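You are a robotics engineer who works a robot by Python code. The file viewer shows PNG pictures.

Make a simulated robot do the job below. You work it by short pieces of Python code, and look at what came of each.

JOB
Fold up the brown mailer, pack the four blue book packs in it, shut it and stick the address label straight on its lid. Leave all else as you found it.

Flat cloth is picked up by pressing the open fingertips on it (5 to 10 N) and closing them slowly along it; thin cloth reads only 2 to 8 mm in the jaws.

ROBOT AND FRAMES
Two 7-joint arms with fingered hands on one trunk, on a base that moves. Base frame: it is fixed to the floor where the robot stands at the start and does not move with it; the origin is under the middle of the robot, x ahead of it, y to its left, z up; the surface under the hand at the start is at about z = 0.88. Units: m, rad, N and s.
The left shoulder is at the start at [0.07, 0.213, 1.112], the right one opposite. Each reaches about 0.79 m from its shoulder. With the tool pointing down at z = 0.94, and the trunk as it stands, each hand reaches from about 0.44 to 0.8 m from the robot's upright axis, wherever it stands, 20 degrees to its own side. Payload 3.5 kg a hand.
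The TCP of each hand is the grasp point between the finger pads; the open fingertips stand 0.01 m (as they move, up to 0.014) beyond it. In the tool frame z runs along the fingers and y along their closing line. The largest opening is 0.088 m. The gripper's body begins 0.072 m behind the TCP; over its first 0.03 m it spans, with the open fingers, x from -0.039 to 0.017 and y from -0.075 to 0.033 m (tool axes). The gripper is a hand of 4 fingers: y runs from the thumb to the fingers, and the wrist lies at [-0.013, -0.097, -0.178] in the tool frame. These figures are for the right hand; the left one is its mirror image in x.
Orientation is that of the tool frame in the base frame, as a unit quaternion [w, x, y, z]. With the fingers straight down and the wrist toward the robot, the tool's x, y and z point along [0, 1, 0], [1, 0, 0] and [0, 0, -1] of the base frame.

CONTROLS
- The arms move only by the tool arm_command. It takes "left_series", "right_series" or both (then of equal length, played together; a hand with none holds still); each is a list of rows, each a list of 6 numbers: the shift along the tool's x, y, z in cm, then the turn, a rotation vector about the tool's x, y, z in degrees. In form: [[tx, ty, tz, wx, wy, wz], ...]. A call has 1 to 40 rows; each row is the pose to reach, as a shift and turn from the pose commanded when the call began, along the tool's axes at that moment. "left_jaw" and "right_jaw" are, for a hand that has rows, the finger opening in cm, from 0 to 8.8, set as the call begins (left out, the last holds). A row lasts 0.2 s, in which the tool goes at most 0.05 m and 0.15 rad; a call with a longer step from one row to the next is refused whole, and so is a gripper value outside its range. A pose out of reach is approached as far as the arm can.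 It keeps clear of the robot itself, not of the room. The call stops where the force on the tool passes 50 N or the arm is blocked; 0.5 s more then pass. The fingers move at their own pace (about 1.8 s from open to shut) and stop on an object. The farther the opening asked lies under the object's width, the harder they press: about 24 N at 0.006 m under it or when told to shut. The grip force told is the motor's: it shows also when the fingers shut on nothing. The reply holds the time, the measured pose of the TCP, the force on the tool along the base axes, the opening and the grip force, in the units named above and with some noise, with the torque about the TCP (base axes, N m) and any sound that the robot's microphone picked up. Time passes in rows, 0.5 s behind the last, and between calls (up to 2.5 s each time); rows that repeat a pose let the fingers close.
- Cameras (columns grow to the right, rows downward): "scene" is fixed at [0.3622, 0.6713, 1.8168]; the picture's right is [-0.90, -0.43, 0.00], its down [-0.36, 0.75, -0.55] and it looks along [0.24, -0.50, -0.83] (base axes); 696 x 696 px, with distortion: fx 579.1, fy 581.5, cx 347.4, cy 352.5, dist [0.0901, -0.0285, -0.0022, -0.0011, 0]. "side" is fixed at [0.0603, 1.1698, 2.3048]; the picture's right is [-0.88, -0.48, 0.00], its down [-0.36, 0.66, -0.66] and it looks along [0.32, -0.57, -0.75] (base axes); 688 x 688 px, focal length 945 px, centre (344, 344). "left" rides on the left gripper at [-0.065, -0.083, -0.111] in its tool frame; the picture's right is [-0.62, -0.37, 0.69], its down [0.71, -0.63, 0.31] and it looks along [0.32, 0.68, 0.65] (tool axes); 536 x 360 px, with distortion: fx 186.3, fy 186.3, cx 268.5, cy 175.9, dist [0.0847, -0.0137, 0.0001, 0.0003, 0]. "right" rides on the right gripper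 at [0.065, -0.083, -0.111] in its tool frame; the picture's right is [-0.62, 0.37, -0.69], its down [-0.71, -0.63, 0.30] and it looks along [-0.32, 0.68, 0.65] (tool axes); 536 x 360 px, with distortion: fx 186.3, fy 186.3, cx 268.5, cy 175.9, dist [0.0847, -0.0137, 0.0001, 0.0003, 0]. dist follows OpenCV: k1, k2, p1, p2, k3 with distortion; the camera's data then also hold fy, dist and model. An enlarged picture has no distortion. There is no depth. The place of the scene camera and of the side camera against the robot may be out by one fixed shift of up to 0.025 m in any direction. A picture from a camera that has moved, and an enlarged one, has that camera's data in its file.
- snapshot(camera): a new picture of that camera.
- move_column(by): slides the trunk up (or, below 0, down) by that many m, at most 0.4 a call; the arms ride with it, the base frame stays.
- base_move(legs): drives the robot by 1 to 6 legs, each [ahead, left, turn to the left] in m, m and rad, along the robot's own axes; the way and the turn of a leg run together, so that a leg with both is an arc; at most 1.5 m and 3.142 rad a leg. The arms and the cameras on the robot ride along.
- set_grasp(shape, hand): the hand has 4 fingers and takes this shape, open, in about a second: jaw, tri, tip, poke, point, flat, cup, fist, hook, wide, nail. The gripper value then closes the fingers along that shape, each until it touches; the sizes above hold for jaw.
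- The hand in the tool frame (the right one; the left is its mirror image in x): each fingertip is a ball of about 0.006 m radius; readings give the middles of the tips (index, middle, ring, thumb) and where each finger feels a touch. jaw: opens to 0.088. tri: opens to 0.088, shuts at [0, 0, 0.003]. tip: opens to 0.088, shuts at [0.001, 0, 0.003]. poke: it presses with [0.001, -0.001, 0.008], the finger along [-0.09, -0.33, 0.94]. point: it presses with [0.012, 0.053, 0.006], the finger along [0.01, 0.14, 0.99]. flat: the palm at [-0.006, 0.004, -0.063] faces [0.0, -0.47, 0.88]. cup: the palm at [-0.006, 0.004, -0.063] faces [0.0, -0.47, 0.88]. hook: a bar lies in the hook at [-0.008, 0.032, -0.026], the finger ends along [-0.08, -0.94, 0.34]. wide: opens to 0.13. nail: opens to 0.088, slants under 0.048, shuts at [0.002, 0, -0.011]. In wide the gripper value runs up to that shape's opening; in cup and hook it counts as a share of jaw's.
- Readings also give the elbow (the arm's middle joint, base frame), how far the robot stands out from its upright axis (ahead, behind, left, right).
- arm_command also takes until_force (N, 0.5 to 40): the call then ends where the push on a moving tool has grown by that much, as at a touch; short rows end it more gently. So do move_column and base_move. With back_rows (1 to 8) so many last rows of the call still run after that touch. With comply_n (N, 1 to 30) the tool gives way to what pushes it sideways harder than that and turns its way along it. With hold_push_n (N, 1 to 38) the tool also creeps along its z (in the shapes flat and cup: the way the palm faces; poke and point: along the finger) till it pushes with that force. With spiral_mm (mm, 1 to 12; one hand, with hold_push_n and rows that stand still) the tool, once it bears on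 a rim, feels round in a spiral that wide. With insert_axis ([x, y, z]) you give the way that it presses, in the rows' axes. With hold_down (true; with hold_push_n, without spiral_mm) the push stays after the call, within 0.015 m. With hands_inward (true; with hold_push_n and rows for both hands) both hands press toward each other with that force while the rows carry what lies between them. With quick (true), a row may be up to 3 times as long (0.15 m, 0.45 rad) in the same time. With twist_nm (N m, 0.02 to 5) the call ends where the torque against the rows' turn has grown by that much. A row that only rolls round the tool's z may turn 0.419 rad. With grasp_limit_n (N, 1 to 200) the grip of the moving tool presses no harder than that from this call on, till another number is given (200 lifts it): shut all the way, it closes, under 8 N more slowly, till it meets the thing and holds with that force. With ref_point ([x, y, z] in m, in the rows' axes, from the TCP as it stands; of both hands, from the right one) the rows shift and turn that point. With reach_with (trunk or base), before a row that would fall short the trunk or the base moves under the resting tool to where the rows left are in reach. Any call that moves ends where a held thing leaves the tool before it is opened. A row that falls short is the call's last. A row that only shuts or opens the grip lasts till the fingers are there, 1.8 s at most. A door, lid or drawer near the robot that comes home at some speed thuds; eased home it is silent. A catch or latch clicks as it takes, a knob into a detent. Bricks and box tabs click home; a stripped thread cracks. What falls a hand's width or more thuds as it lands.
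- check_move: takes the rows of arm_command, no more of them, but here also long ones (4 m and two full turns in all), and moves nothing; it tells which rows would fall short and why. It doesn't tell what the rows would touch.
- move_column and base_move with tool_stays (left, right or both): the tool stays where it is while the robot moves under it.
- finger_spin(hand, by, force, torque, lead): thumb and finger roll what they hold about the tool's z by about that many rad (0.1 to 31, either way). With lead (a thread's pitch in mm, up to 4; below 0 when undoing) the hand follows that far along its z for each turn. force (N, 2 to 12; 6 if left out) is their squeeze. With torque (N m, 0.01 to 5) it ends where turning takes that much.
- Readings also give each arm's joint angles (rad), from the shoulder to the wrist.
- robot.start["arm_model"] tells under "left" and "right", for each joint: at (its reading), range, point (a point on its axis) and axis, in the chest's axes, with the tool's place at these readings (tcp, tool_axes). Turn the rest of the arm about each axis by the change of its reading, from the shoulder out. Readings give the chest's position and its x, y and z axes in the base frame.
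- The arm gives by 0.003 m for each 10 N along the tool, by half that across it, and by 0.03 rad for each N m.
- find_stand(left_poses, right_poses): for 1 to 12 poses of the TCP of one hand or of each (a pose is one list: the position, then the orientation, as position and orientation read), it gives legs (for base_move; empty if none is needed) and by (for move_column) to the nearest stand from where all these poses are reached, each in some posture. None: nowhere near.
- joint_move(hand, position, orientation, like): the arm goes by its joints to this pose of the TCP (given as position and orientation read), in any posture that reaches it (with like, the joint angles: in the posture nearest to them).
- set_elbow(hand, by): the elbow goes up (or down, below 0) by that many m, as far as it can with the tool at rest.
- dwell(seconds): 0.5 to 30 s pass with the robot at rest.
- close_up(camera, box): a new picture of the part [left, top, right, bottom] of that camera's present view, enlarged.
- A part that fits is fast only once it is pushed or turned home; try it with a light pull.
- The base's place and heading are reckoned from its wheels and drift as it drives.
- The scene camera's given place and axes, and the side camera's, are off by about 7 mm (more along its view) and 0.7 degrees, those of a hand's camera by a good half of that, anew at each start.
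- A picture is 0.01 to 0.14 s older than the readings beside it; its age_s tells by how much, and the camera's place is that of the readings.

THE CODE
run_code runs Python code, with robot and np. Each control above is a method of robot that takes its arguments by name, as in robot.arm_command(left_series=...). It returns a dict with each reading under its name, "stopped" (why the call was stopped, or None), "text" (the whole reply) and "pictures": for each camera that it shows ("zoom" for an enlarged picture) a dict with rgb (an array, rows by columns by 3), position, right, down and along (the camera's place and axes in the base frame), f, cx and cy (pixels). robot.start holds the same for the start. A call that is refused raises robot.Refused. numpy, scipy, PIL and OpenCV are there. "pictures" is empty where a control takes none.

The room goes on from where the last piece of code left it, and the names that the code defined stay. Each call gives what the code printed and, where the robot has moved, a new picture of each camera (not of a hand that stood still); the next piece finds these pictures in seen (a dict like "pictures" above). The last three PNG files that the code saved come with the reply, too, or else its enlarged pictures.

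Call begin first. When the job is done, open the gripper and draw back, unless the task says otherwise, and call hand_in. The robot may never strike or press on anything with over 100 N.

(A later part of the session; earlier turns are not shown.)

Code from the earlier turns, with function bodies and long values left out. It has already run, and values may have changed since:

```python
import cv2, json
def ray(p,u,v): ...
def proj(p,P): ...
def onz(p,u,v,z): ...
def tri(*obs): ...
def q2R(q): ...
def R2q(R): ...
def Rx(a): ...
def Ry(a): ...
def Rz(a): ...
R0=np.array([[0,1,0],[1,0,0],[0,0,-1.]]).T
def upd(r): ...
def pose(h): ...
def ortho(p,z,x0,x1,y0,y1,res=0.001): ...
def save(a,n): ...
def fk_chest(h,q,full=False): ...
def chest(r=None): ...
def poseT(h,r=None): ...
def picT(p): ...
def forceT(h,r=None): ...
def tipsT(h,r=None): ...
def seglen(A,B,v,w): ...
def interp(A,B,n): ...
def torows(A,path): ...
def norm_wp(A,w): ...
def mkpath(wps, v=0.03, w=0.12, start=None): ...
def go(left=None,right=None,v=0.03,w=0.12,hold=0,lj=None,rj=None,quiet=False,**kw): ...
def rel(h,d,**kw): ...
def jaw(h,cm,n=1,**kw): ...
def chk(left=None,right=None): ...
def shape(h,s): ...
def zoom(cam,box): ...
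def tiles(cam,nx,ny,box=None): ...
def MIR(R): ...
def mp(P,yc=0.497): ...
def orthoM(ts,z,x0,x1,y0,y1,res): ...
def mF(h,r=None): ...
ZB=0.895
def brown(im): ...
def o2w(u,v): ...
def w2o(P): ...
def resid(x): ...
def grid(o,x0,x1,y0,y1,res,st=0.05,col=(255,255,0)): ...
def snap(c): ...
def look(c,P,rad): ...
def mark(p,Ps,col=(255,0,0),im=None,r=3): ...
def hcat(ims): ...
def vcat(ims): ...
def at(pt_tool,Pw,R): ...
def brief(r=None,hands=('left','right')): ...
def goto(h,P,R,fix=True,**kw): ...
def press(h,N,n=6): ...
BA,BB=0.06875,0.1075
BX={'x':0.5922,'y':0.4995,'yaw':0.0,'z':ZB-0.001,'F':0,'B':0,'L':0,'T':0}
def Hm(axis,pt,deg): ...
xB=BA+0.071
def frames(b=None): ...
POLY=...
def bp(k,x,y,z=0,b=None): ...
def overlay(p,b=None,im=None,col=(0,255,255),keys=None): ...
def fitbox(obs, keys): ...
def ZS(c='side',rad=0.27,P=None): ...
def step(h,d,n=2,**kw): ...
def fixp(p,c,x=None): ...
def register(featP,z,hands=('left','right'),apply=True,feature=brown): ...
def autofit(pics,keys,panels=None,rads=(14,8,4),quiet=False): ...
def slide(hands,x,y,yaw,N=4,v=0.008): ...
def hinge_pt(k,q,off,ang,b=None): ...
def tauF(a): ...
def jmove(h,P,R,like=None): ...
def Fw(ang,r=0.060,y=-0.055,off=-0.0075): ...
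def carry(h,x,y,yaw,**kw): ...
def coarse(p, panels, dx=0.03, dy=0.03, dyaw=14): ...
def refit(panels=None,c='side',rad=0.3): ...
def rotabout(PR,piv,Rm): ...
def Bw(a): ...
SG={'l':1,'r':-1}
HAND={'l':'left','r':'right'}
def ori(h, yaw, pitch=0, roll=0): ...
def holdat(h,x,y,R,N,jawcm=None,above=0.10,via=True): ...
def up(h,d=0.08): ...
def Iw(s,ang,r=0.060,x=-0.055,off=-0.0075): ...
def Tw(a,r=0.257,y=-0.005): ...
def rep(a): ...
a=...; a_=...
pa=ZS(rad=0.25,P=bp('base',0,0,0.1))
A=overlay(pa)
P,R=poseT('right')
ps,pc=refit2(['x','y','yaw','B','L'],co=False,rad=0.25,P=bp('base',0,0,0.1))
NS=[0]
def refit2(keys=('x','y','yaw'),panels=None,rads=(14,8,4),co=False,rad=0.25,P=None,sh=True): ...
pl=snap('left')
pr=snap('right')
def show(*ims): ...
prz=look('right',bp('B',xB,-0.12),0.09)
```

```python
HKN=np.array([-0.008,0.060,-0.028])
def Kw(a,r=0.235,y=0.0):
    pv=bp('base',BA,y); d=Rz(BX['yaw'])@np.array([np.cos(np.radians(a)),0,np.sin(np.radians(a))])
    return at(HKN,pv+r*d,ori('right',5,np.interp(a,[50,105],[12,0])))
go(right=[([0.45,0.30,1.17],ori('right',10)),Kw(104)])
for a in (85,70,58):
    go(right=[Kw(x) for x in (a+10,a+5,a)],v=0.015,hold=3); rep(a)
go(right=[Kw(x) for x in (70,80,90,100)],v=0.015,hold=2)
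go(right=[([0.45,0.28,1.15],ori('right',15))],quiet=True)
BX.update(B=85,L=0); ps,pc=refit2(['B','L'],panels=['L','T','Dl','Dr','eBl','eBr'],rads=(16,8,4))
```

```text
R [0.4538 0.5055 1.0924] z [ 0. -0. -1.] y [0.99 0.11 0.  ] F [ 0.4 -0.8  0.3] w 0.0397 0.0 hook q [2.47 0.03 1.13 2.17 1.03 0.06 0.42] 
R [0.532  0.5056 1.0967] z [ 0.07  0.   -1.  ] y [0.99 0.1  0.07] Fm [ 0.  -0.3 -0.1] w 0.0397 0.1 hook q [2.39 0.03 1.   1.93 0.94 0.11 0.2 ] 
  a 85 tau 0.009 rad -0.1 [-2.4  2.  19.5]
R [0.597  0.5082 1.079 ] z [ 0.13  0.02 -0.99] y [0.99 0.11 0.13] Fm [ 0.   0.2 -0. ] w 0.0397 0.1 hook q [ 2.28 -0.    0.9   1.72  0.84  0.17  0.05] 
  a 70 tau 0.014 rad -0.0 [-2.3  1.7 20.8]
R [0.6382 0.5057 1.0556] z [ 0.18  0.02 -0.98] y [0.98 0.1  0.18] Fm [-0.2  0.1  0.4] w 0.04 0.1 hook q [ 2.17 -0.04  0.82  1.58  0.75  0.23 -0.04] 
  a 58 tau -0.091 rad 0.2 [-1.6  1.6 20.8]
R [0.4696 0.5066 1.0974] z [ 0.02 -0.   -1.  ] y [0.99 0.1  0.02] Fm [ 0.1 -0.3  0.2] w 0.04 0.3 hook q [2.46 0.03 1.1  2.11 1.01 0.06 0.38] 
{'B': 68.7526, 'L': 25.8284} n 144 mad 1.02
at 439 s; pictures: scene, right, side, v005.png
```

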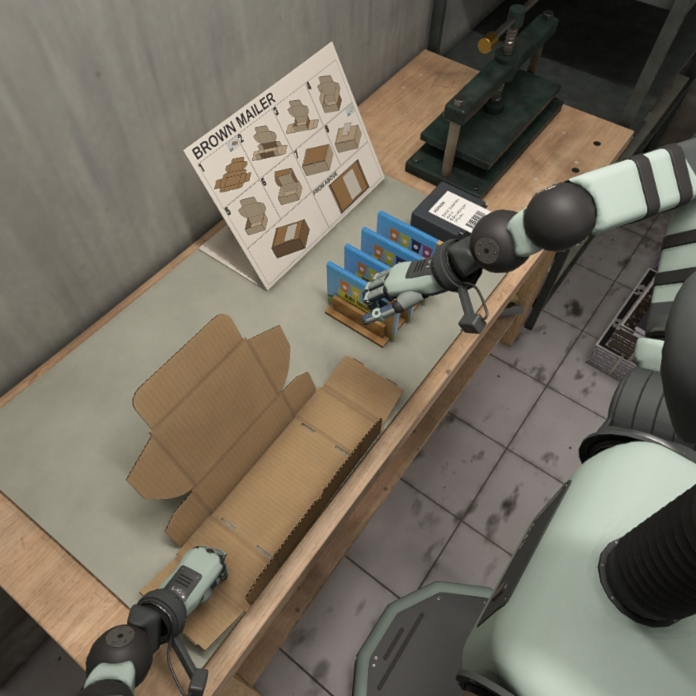

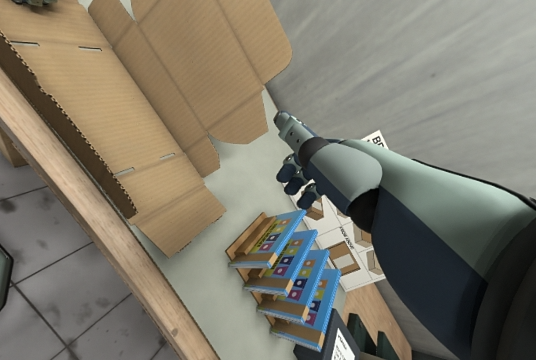

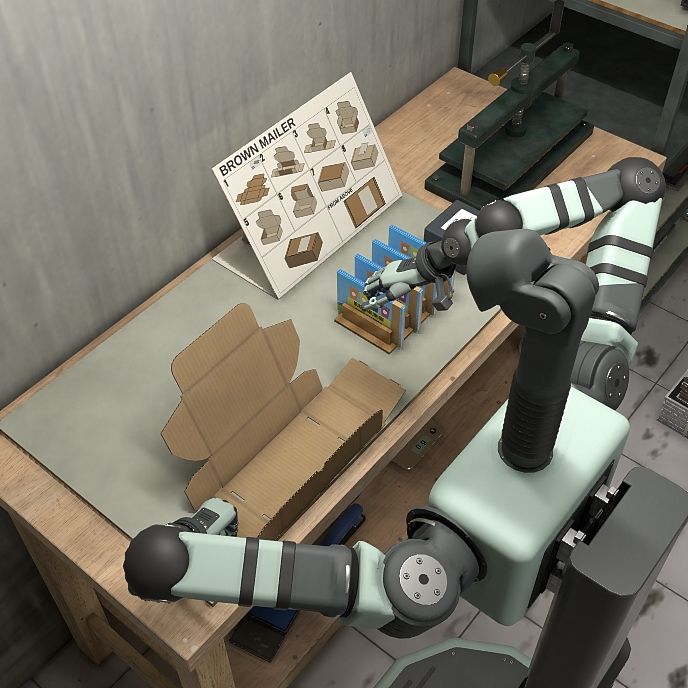

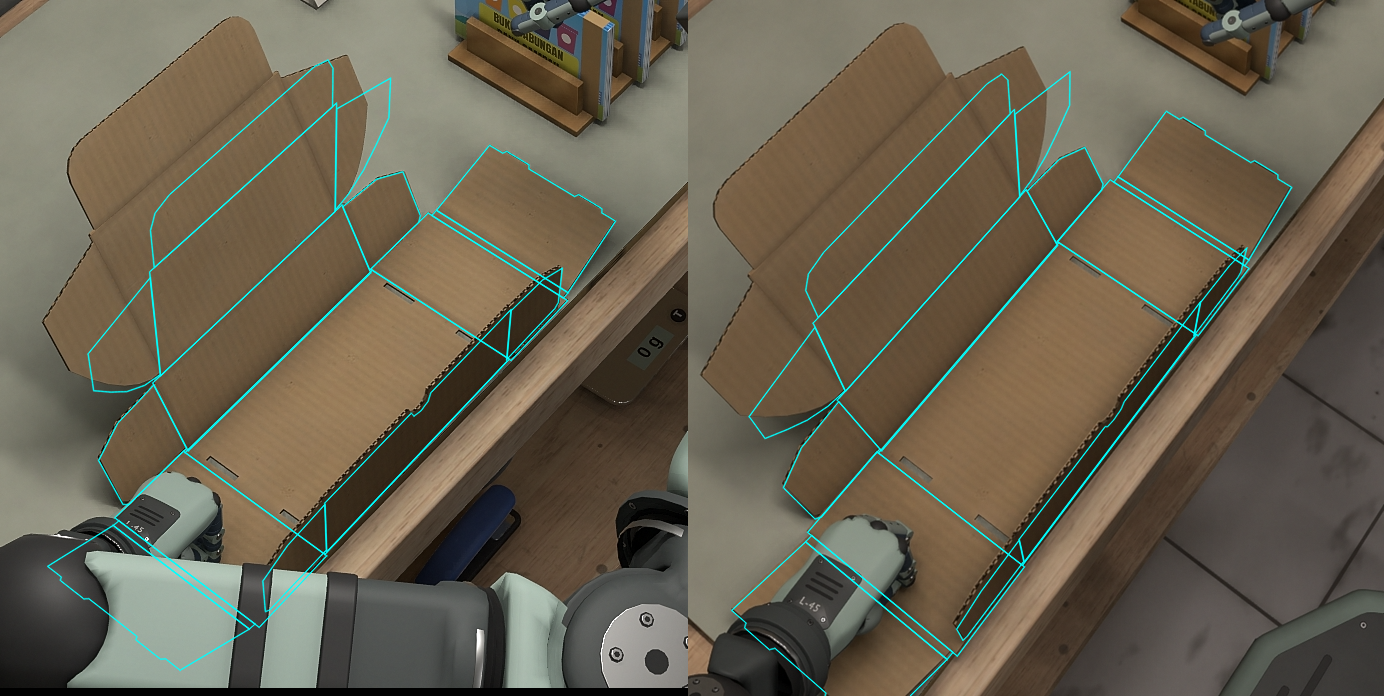

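```python
BX.update(B=69,L=-1); autofit([ps,pc],['B','L'],panels=['L','T','Dl','Dr','eBl','eBr'],rads=(8,4))
aE=BX['B']+0.74*BX['L']
go(right=[([0.52,0.45,1.21],ori('right',10)),Tw(aE+3,0.30),Tw(aE-6,0.295),Tw(aE-6,0.254)],v=0.02)
go(right=[Tw(x,0.254) for x in np.linspace(aE-6,88,5)[1:]],v=0.012,hold=2)
BX.update(B=86,L=4); ps,pc=refit2(['B','L'],panels=['L','T','Dl','Dr','eBl','eBr'],rads=(8,4))
go(right=[Tw(x,0.254) for x in (84,80,76)],v=0.012,hold=2)
BX.update(B=85,L=1); ps,pc=refit2(['B','L'],panels=['L','T','Dl','Dr','eBl','eBr'],rads=(8,4))
```

```text
{'B': 70.0379, 'L': -1.9566} n 436 mad 1.0
R [0.6634 0.4875 1.1024] z [ 0.16  0.02 -0.99] y [0.97 0.18 0.16] F [0.5 0.5 0.8] w 0.04 0.1 hook q [ 2.18  0.09  0.92  1.48  0.77  0.11 -0.3 ] 
R [0.5517 0.4868 1.1351] z [-0.02  0.   -1.  ] y [ 0.97  0.23 -0.02] Fm [-0.2  0.1 -0. ] w 0.04 0.1 hook q [ 2.37  0.2   1.06  1.81  0.94 -0.07 -0.16] 
{'B': 88.676, 'L': 1.7032} n 342 mad 0.9
R [0.6053 0.4863 1.1273] z [ 0.06  0.   -1.  ] y [0.98 0.21 0.06] Fm [ 0.1 -0.2 -0.3] w 0.04 0.0 hook q [ 2.3   0.15  0.99  1.65  0.87  0.   -0.24] 
{'B': 84.0132, 'L': 1.3489} n 453 mad 1.17
at 448 s; pictures: scene, right, side, v006.png, v007.png
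```

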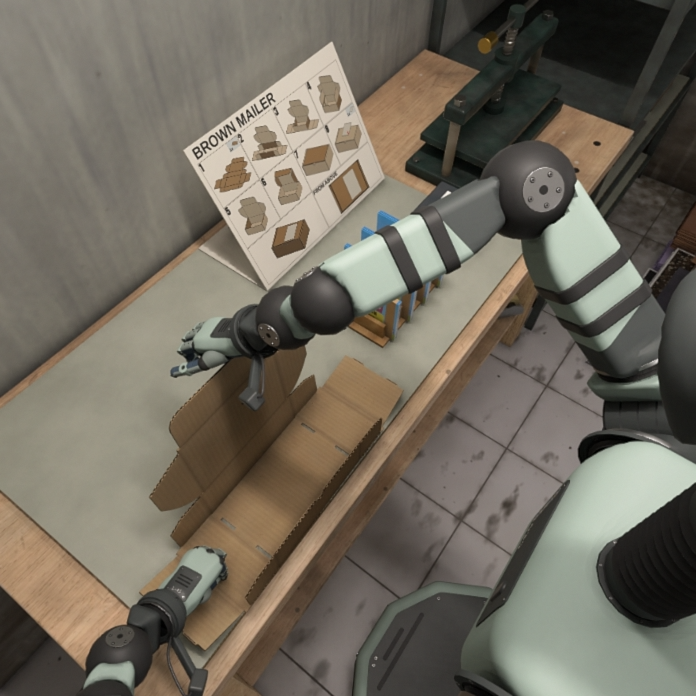

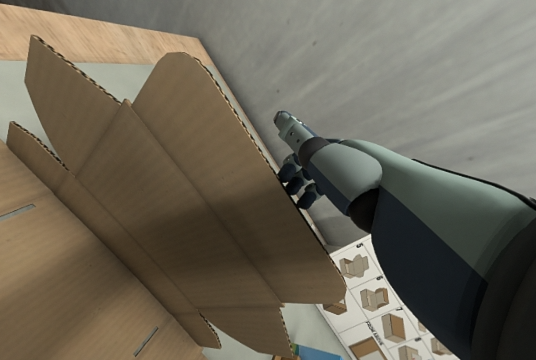

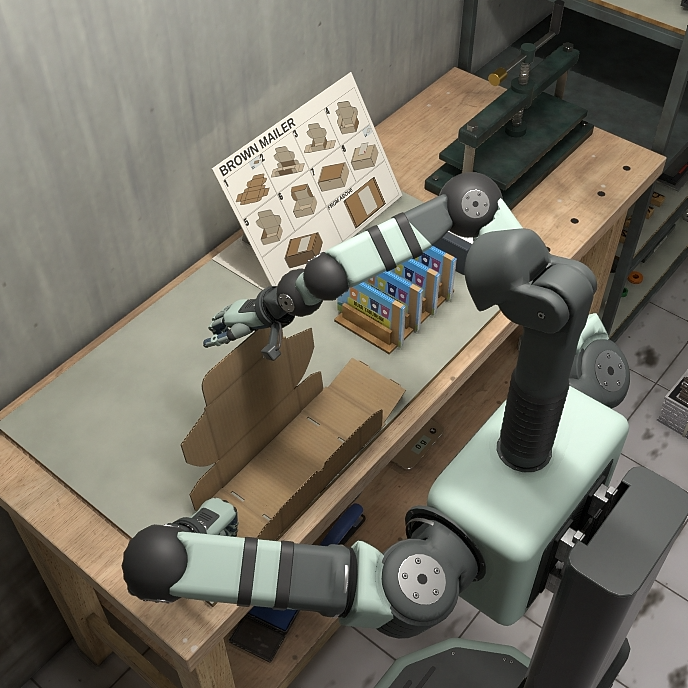

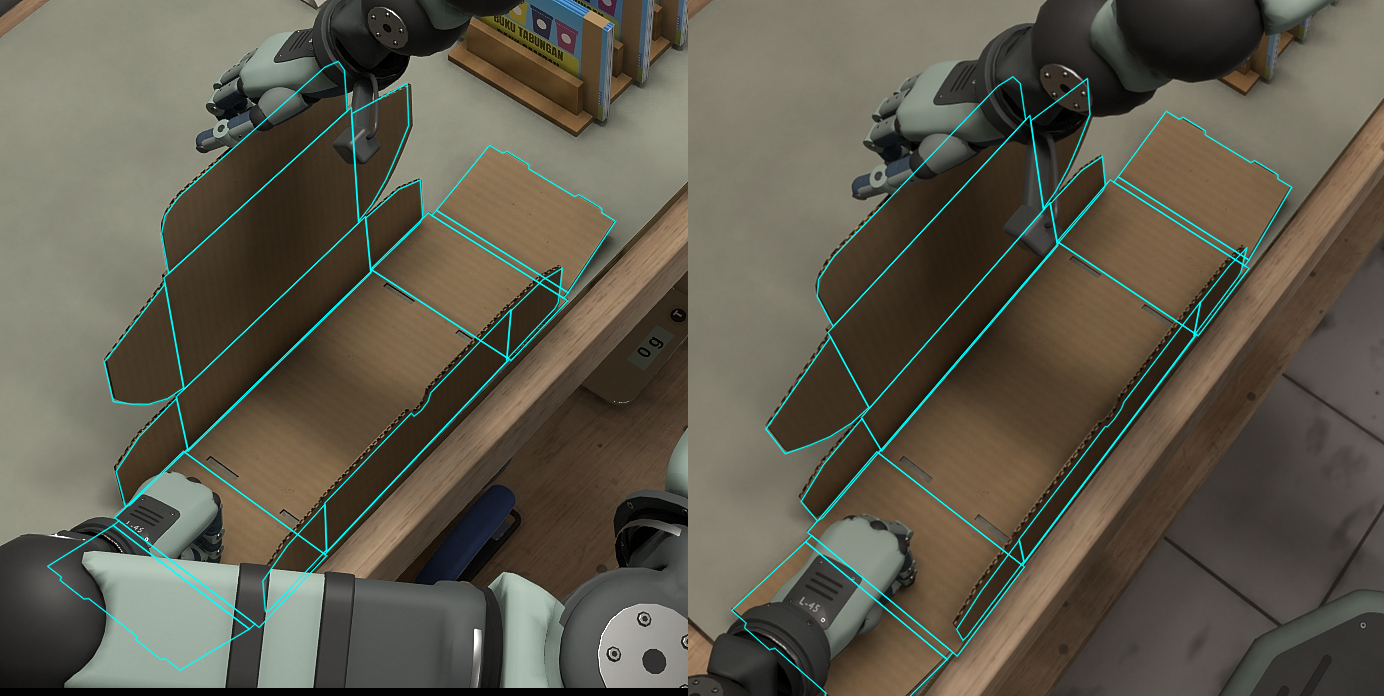

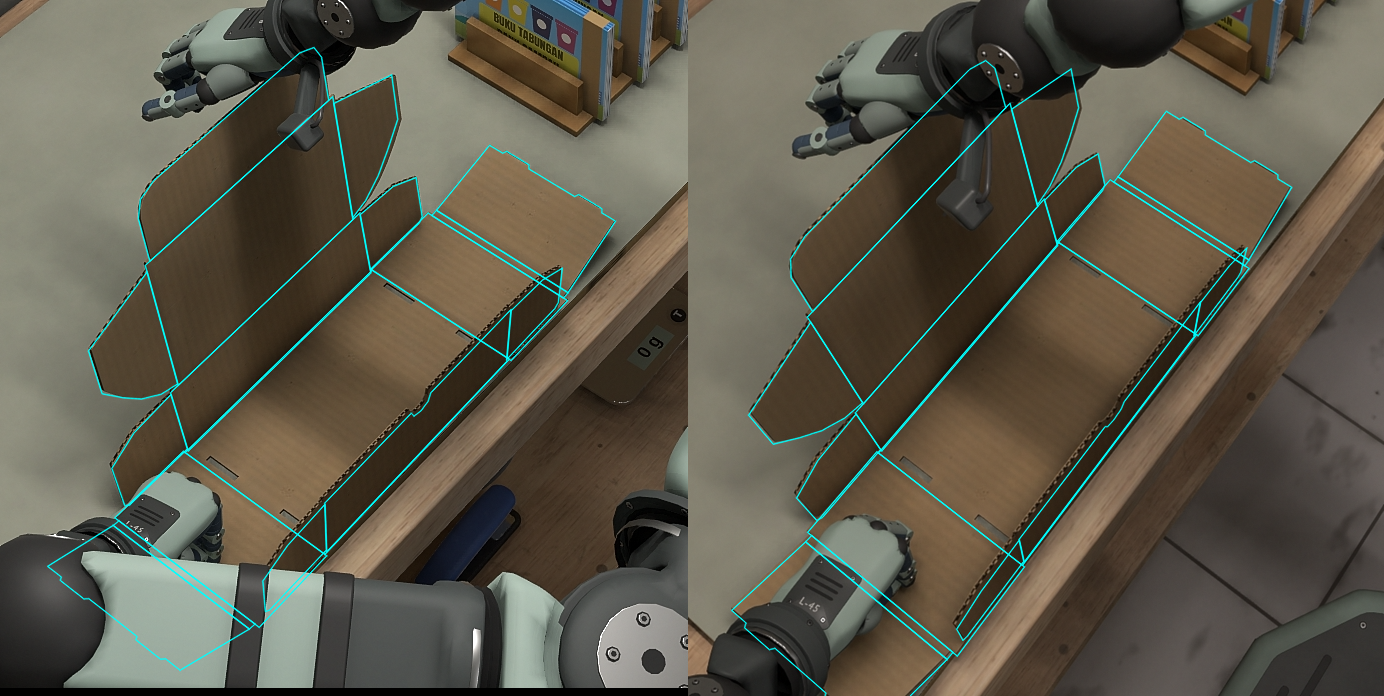

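```python
P,R=poseT('right'); go(right=[(P+[0.008,0,0.0],R),(P+[0.008,0,0.045],R),([0.55,0.30,1.19],ori('right',15)),([0.42,0.30,1.10],Rz(-20)@Ry(5)@R0)],hold=2)
zs2=look('side',[0.57,0.03,0.94],0.17); zc2=look('scene',[0.57,0.03,0.94],0.17); zr2=snap('right')
show(zs2['rgb'],zc2['rgb'],zr2['rgb'])
```

```text
R [0.4248 0.2996 1.1039] z [-0.08  0.03 -1.  ] y [ 0.94 -0.33 -0.09] F [ 0.3 -0.1 -0.6] w 0.04 0.1 hook q [ 2.55  0.64  1.04  2.51  1.31 -0.05  0.5 ] 
  > right hand out of reach, approached as far as the arm can: row 16 (row 16: joint 4 at its end (1 is at the shoulder); short by 0.006 m and 0.017 rad)
at 452 s; pictures: scene, right, side, v008.png
```

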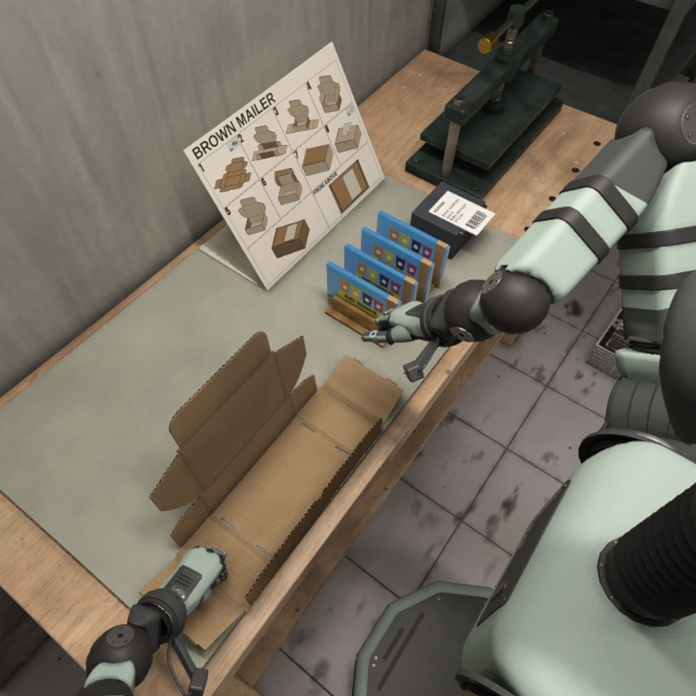

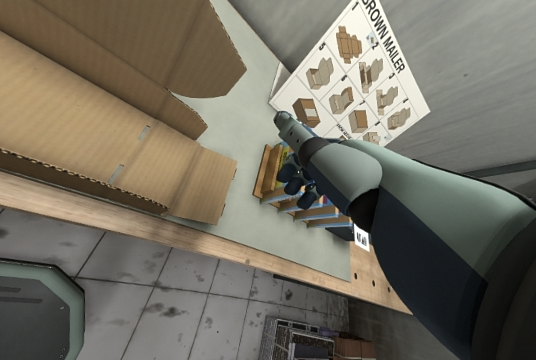

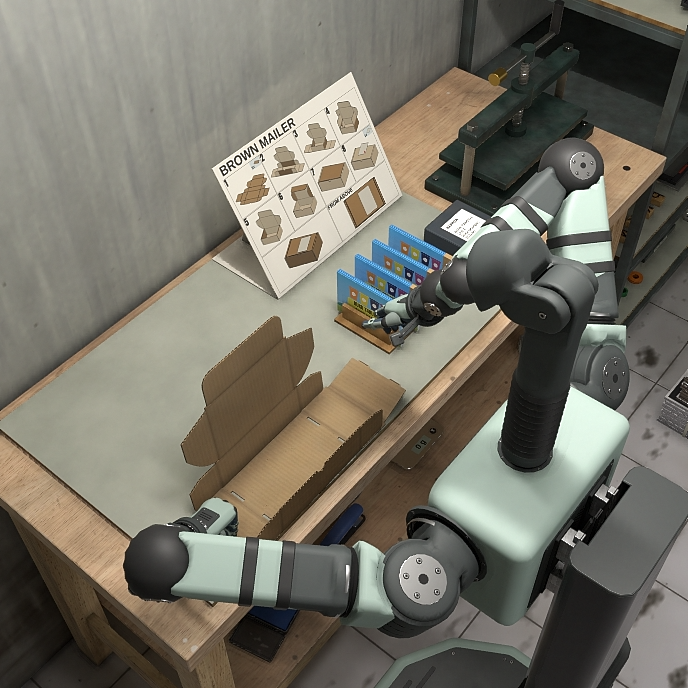

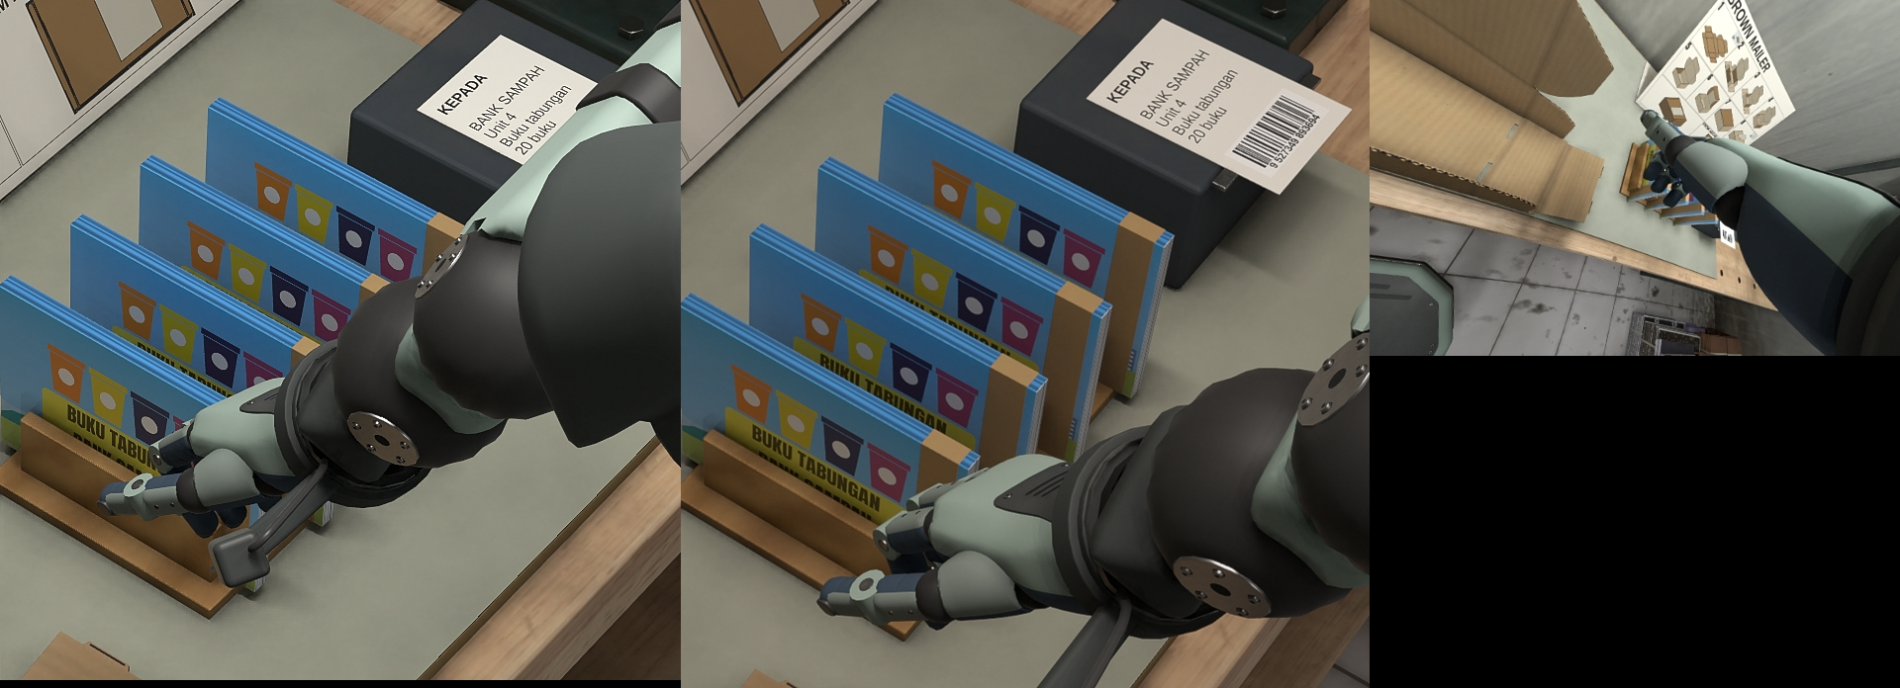

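```python
P,R=poseT('left'); go(left=[(P+[0,0,0.03],R),(P+[0,0.05,0.12],R),([0.50,0.76,1.08],ori('left',30))],v=0.02,quiet=True)
go(right=[([0.48,0.28,1.10],ori('right',0))],quiet=True)
r=upd(robot.base_move(legs=[[-0.08,0,0]])); print(r['robot x, y, heading'],r['stopped'])
go(right=[([0.44,-0.03,1.10],Rz(5)@Ry(10)@R0)],hold=2)
zs2=look('side',[0.58,0.06,0.94],0.15); zc2=look('scene',[0.58,0.06,0.94],0.15); zr2=look('right',[0.58,0.06,0.96],0.10)
show(zs2['rgb'],zc2['rgb']); show(cv2.resize(zr2['rgb'],None,fx=2,fy=2))
```

```text
[0.0528, 0.4895, -0.173] None
R [ 0.4418 -0.0295  1.0972] z [-0.17 -0.01 -0.99] y [ 0.98  0.09 -0.17] Fm [-0.1 -0.   0.1] w 0.04 0.0 hook q [ 2.56  1.22  0.64  1.33  1.18 -0.3  -1.57]
at 462 s; pictures: scene, right, left, side, v009.png, v010.png
```

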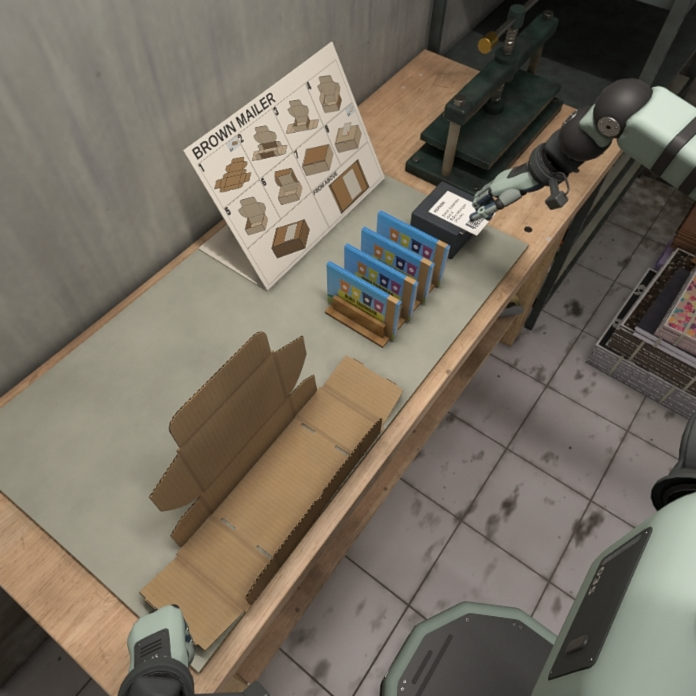

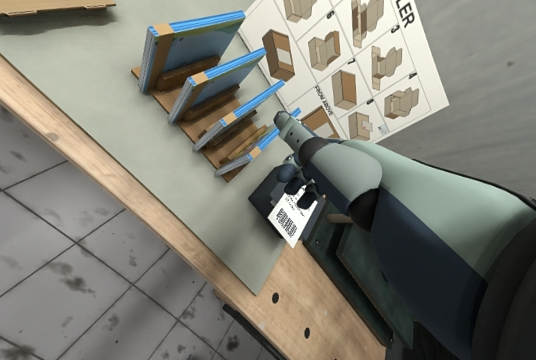

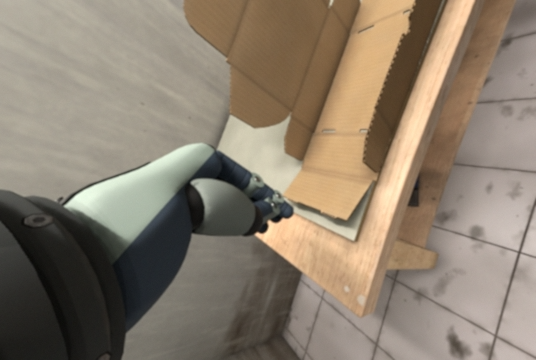

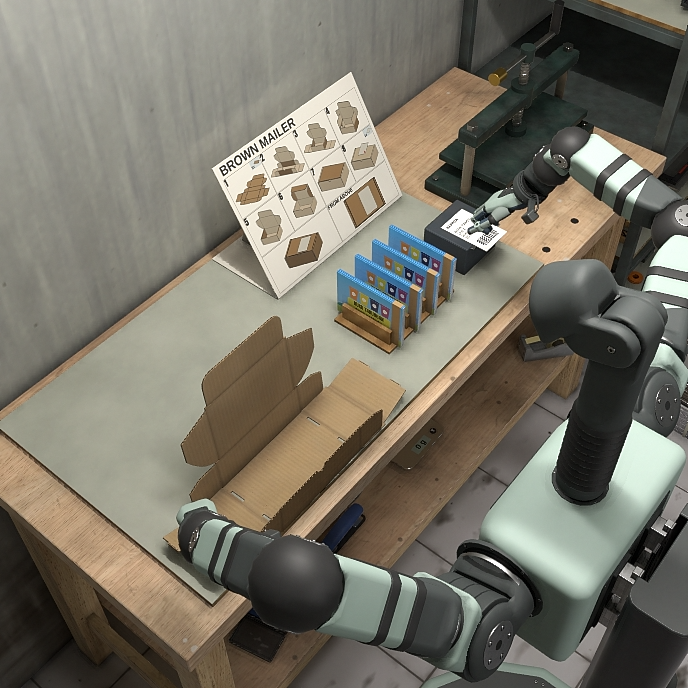

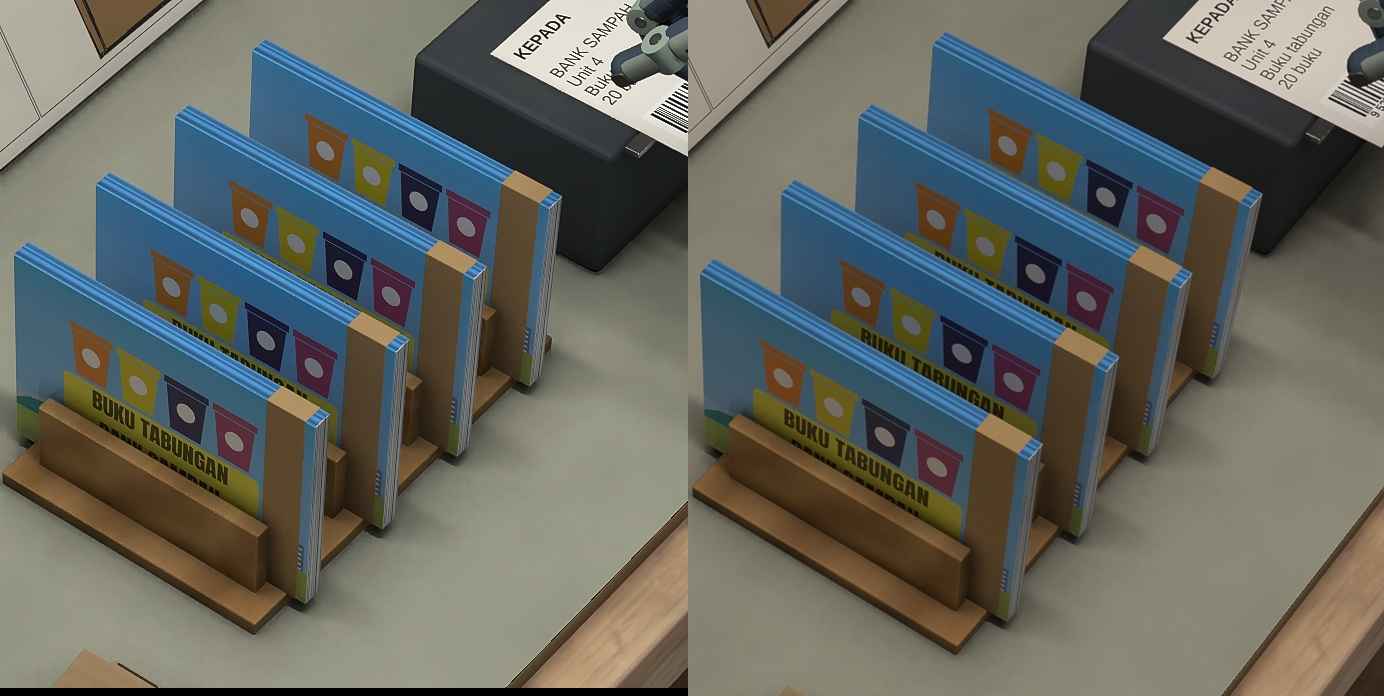

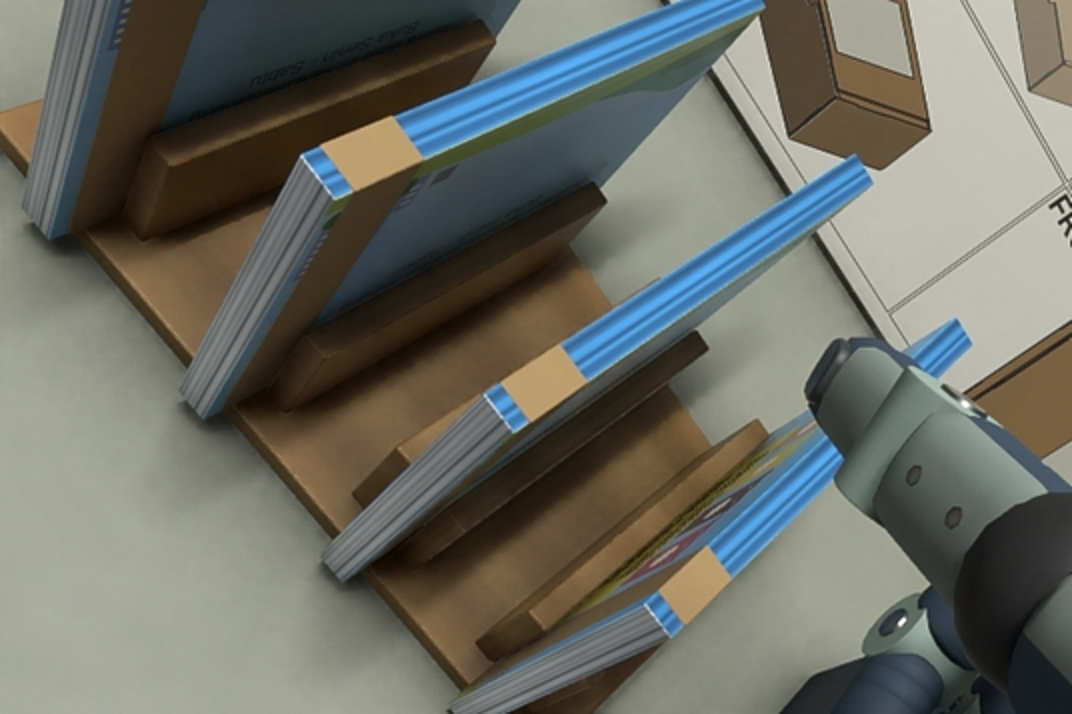

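```python
for nm,s,c,r_ in [('b2 near top L',(400,345),(1110-688,363),(301,157)),('b2 near top R',(409,337),(1119-688,355),(334,199)),('b2 far top R',(109,173),(794-688,180),(764,8)),
 ('b3 near top L',(477,273),(1184-688,282),(486,394)),('b3 near top R',(487,266),(1192-688,273),(514,432)),('b3 far top L',(176,113),(859-688,113),(855,155)),('b3 far top R',(188,106),(872-688,105),(874,183)),
 ('b4 near top L',(552,202),(1255-688,202),(644,602)),('b4 near top R',(561,195),(1263-688,193),(671,637)),('b4 far top L',(253,48),(935-688,40),(956,318)),('b4 far top R',(264,39),(946-688,32),(972,342)),
 ('b1 near bot L',(306,603),(1008-688,623),(23,207)),('b2 near bot L',(383,531),(1081-688,539),(179,394)),('b3 near bot L',(457,459),(1150-688,459),(323,555))]:
    X,e=tri((zs2,*s),(zc2,*c),(zr2,r_[0]/2,r_[1]/2)); print(nm,X,round(e,4))
for nm,uv in [('b1 near top L',(318,421)),('b1 near top R',(328,413)),('b1 far top L',(15,250)),('b1 far top R',(28,242))]: print(nm,onz(zs2,*uv,1.005))
for nm,uv in [('rack near L',(254,633)),('rack far L',(3,480))]: print(nm,onz(zs2,*uv,0.893))
```

```text
b2 near top L [0.5223 0.1045 1.012 ] 0.0009
b2 near top R [0.5235 0.0963 1.0094] 0.0005
b2 far top R [0.683  0.0968 1.0083] 0.0009
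b3 near top L [0.5223 0.0502 1.0118] 0.0006
b3 near top R [0.5237 0.0412 1.0086] 0.0007
b3 far top L [0.6829 0.0506 1.0096] 0.0005
b3 far top R [0.6827 0.042  1.0086] 0.0016
b4 near top L [ 0.5219 -0.0038  1.0125] 0.0007
b4 near top R [ 0.5239 -0.0141  1.0084] 0.0007
b4 far top L [ 0.6825 -0.0042  1.0098] 0.0005
b4 far top R [ 0.6826 -0.0125  1.0093] 0.0014
b1 near bot L [0.5229 0.1608 0.899 ] 0.001
b2 near bot L [0.5229 0.1051 0.8972] 0.0008
b3 near bot L [0.5234 0.0502 0.8972] 0.0019
b1 near top L [0.5264 0.1541 1.005 ]
b1 near top R [0.5259 0.1479 1.005 ]
b1 far top L [0.686  0.1558 1.005 ]
b1 far top R [0.6848 0.1487 1.005 ]
rack near L [0.5328 0.1831 0.893 ]
rack far L [0.6721 0.1829 0.893 ]
at 462 s; pictures: none, as the robot has not moved
```

```python
go(right=[([0.44,0.22,1.10],ori('right',40))],quiet=True)
jmove('right',[0.43,0.28,1.06],ori('right',80,10),like=[2.2,0.8,0.3,2.0,-0.3,-0.3,-1.6])
shape('right','point')
ps,pc=refit2(['x','y','yaw'],rads=(6,4),sh=False)
holdat('left',-0.005,0.05,ori('left',85),20,jawcm=5,above=0.15)
PT={'right':np.array([0.0116,0.0536,-0.0004]),'left':np.array([-0.0116,0.0536,-0.0004])}
def Ew(s,fb,phi,r=0.052,z=0.031,off=0.0075):
    h=HAND[s]; g=SG[s]; k='e'+fb+s; b=dict(BX); b[k]=phi
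    sx=-1 if fb=='F' else 1
    P=bp(k,sx*(BA+z),g*(0.105+r),-off,b); P[2]=ZB+z
    yaw=85 if fb=='F' else np.interp(phi,[0,90,135],[90,85,58])
    return at(PT[h],P,ori(h,yaw,10))
P,R=Ew('r','F',-8)
chk(right=[(P+[0,0,0.08],R),(P,R)]+[Ew('r','F',a) for a in (45,90,130)])
go(right=[(P+[0,0,0.08],R)]); goto('right',P,R,v=0.015)
show(overlay(look('side',bp('base',0,-0.12,0.04),0.13)),overlay(snap('right'),keys=['eFr','F','eBr']))
```

```text
R [0.4294 0.2795 1.0609] z [ 0.02  0.18 -0.98] y [0.15 0.97 0.18] F [ 0.6 -0.1 -0.5] w 0.04 0.1 hook q [ 2.49  0.58 -0.06  1.83 -0.52 -0.69 -1.49] 
R [0.4294 0.2794 1.0609] z [ 0.02  0.18 -0.98] y [0.16 0.97 0.18] F [ 0.2 -1.4  0. ] w 0.0 0.1 point q [ 2.49  0.58 -0.06  1.83 -0.52 -0.69 -1.49] 
{'x': 0.5028, 'y': 0.5016, 'yaw': 0.8532} n 1146 mad 0.93
L [0.4989 0.5496 0.9057] z [ 0.   -0.01 -1.  ] y [ 0.1  -0.99  0.01] Fm [-1.6  1.  17.8] w 0.05 0.0 jaw q [ 1.87  0.15  0.3   1.35 -0.37 -0.48 -1.36] {'touch': [[-0.0078, 0.0319, 0.0101], [0.0071, 0.0316, 0.0097], None, [-0.0043, -0.0362, 0.009]]}
every row is in reach
right fingertips at the last pose, as now bent (base frame): [[0.549, 0.329, 0.925], [0.551, 0.26, 0.962], [0.563, 0.254, 0.966], [0.539, 0.3, 0.943]]
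R [0.4286 0.2892 0.9975] z [ 0.01  0.17 -0.98] y [0.07 0.98 0.17] F [ 0.   0.9 -0.1] w 0.0 0.0 point q [ 2.26  0.55 -0.01  1.75 -0.56 -0.65 -1.6 ] 
R [0.4306 0.2957 0.9168] z [ 0.01  0.17 -0.99] y [0.06 0.98 0.17] F [-0.6 -0.7  0.2] w 0.0 0.1 point q [ 1.99  0.53  0.05  1.62 -0.6  -0.57 -1.66]
at 483 s; pictures: scene, right, left, side, v011.png
```

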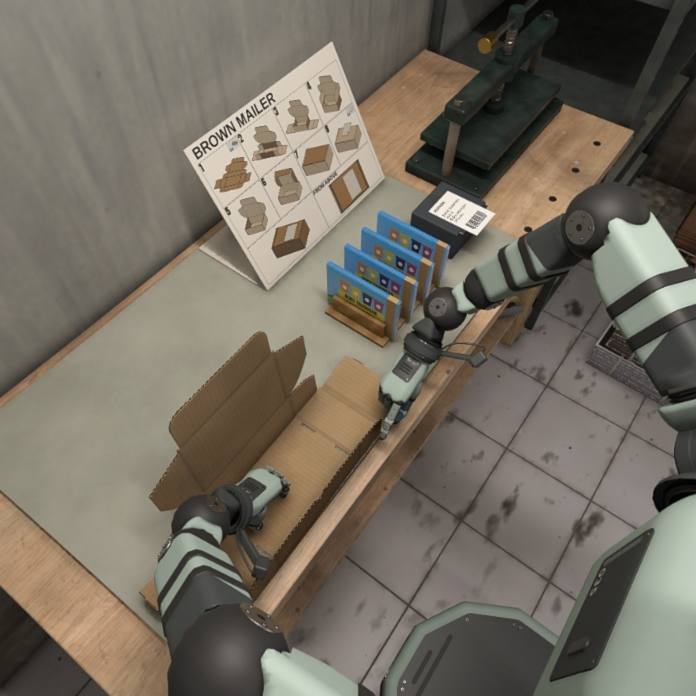

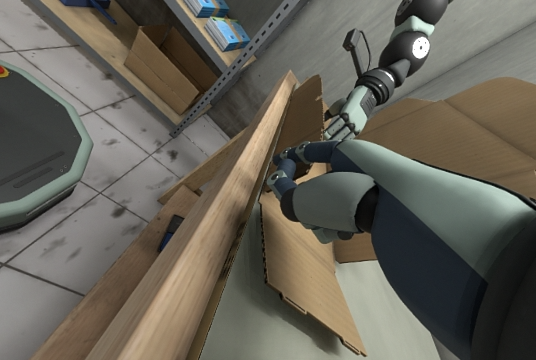

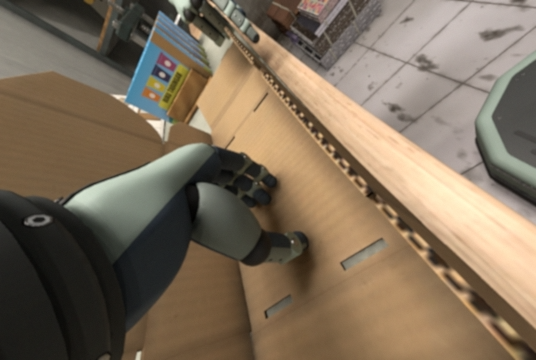

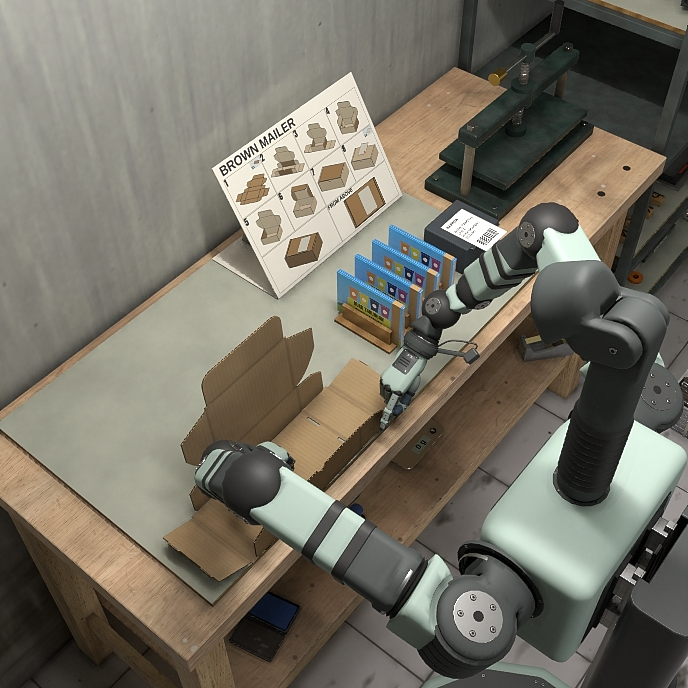

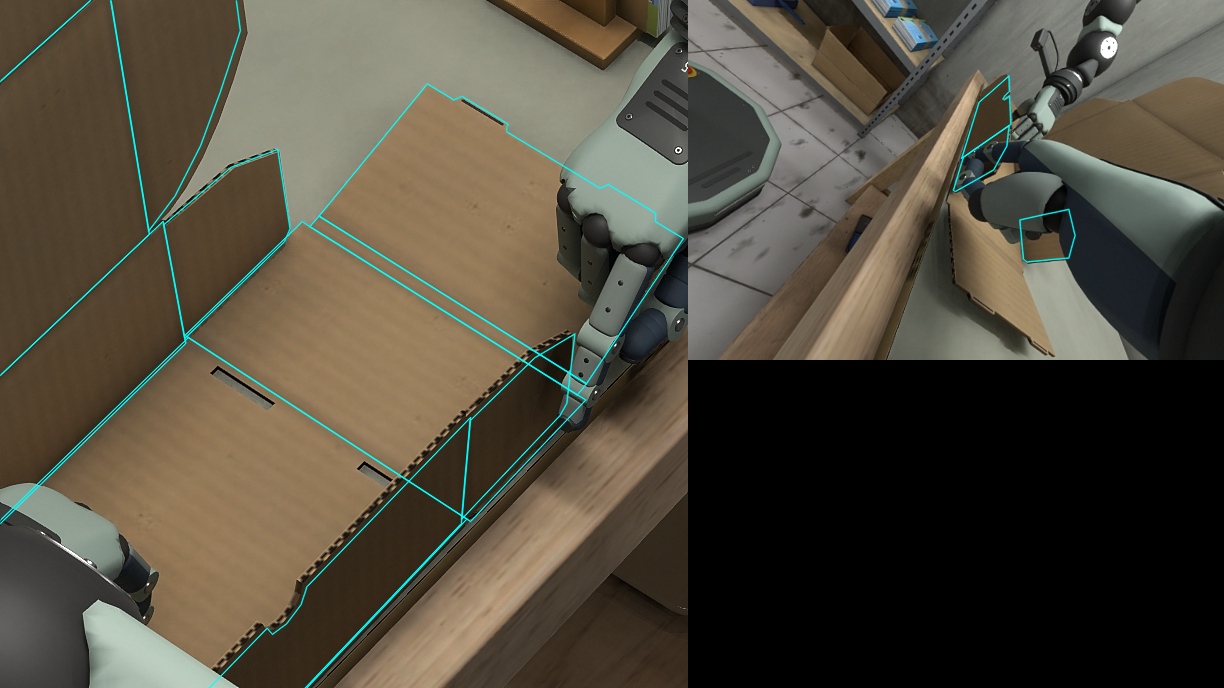

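```python
BX['F']=89
def sweep(s,fb,tos=(25,55,90,130),a0=-8,back=75):
    h=HAND[s]; a_=a0
    for a in tos:
        r=go(**{h:[Ew(s,fb,x) for x in np.linspace(a_,a,4)[1:]]},v=0.01,hold=3); a_=a
        if r['stopped'] or np.linalg.norm(mF(h))>6: print('too much'); return False
    p=look('side',bp('base',0,SG[s]*0.1,0.04),0.13); b=dict(BX); b['e'+fb+s]=a; A=overlay(p,b)
    go(**{h:[Ew(s,fb,x) for x in np.linspace(a_,back,5)[1:]]},v=0.012,hold=1)
    BX['e'+fb+s]=90; show(A,overlay(look('side',bp('base',0,SG[s]*0.1,0.04),0.13))); return True
sweep('r','F')
```

```text
R [0.459  0.2899 0.9146] z [ 0.01  0.17 -0.98] y [0.07 0.98 0.17] Fm [-0.7  0.  -0.1] w 0.0807 0.1 point q [ 1.93  0.53  0.11  1.48 -0.61 -0.62 -1.61] {'touch': [[0.0072, 0.055, 0.0005], None, None, None]}
R [0.4805 0.3067 0.9152] z [ 0.01  0.17 -0.98] y [0.08 0.98 0.17] Fm [-0.4 -0.9 -0.2] w 0.0 0.0 point q [ 1.88  0.49  0.17  1.39 -0.6  -0.65 -1.55] {'touch': [[0.0093, 0.0586, 0.0039], None, None, None]}
R [0.4946 0.3357 0.9172] z [ 0.01  0.17 -0.98] y [0.08 0.98 0.17] Fm [ 0.  -0.8 -0.2] w 0.0 0.0 point q [ 1.85  0.43  0.23  1.34 -0.58 -0.64 -1.49] {'touch': [[0.0127, 0.0601, 0.0025], None, None, None]}
R [0.4871 0.3698 0.9178] z [ 0.01  0.17 -0.98] y [0.07 0.98 0.17] Fm [ 0.5 -1.1 -0.1] w 0.0 0.0 point q [ 1.87  0.37  0.24  1.4  -0.56 -0.56 -1.48] {'touch': [[0.0153, 0.0578, 0.0034], None, None, None]}
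R [0.4904 0.3236 0.914 ] z [ 0.01  0.17 -0.98] y [0.07 0.98 0.17] F [ 0.3 -1.1  0.4] w 0.0806 0.0 point q [ 1.85  0.45  0.2   1.33 -0.6  -0.66 -1.51]
at 494 s; pictures: scene, right, left, side, v012.png
```

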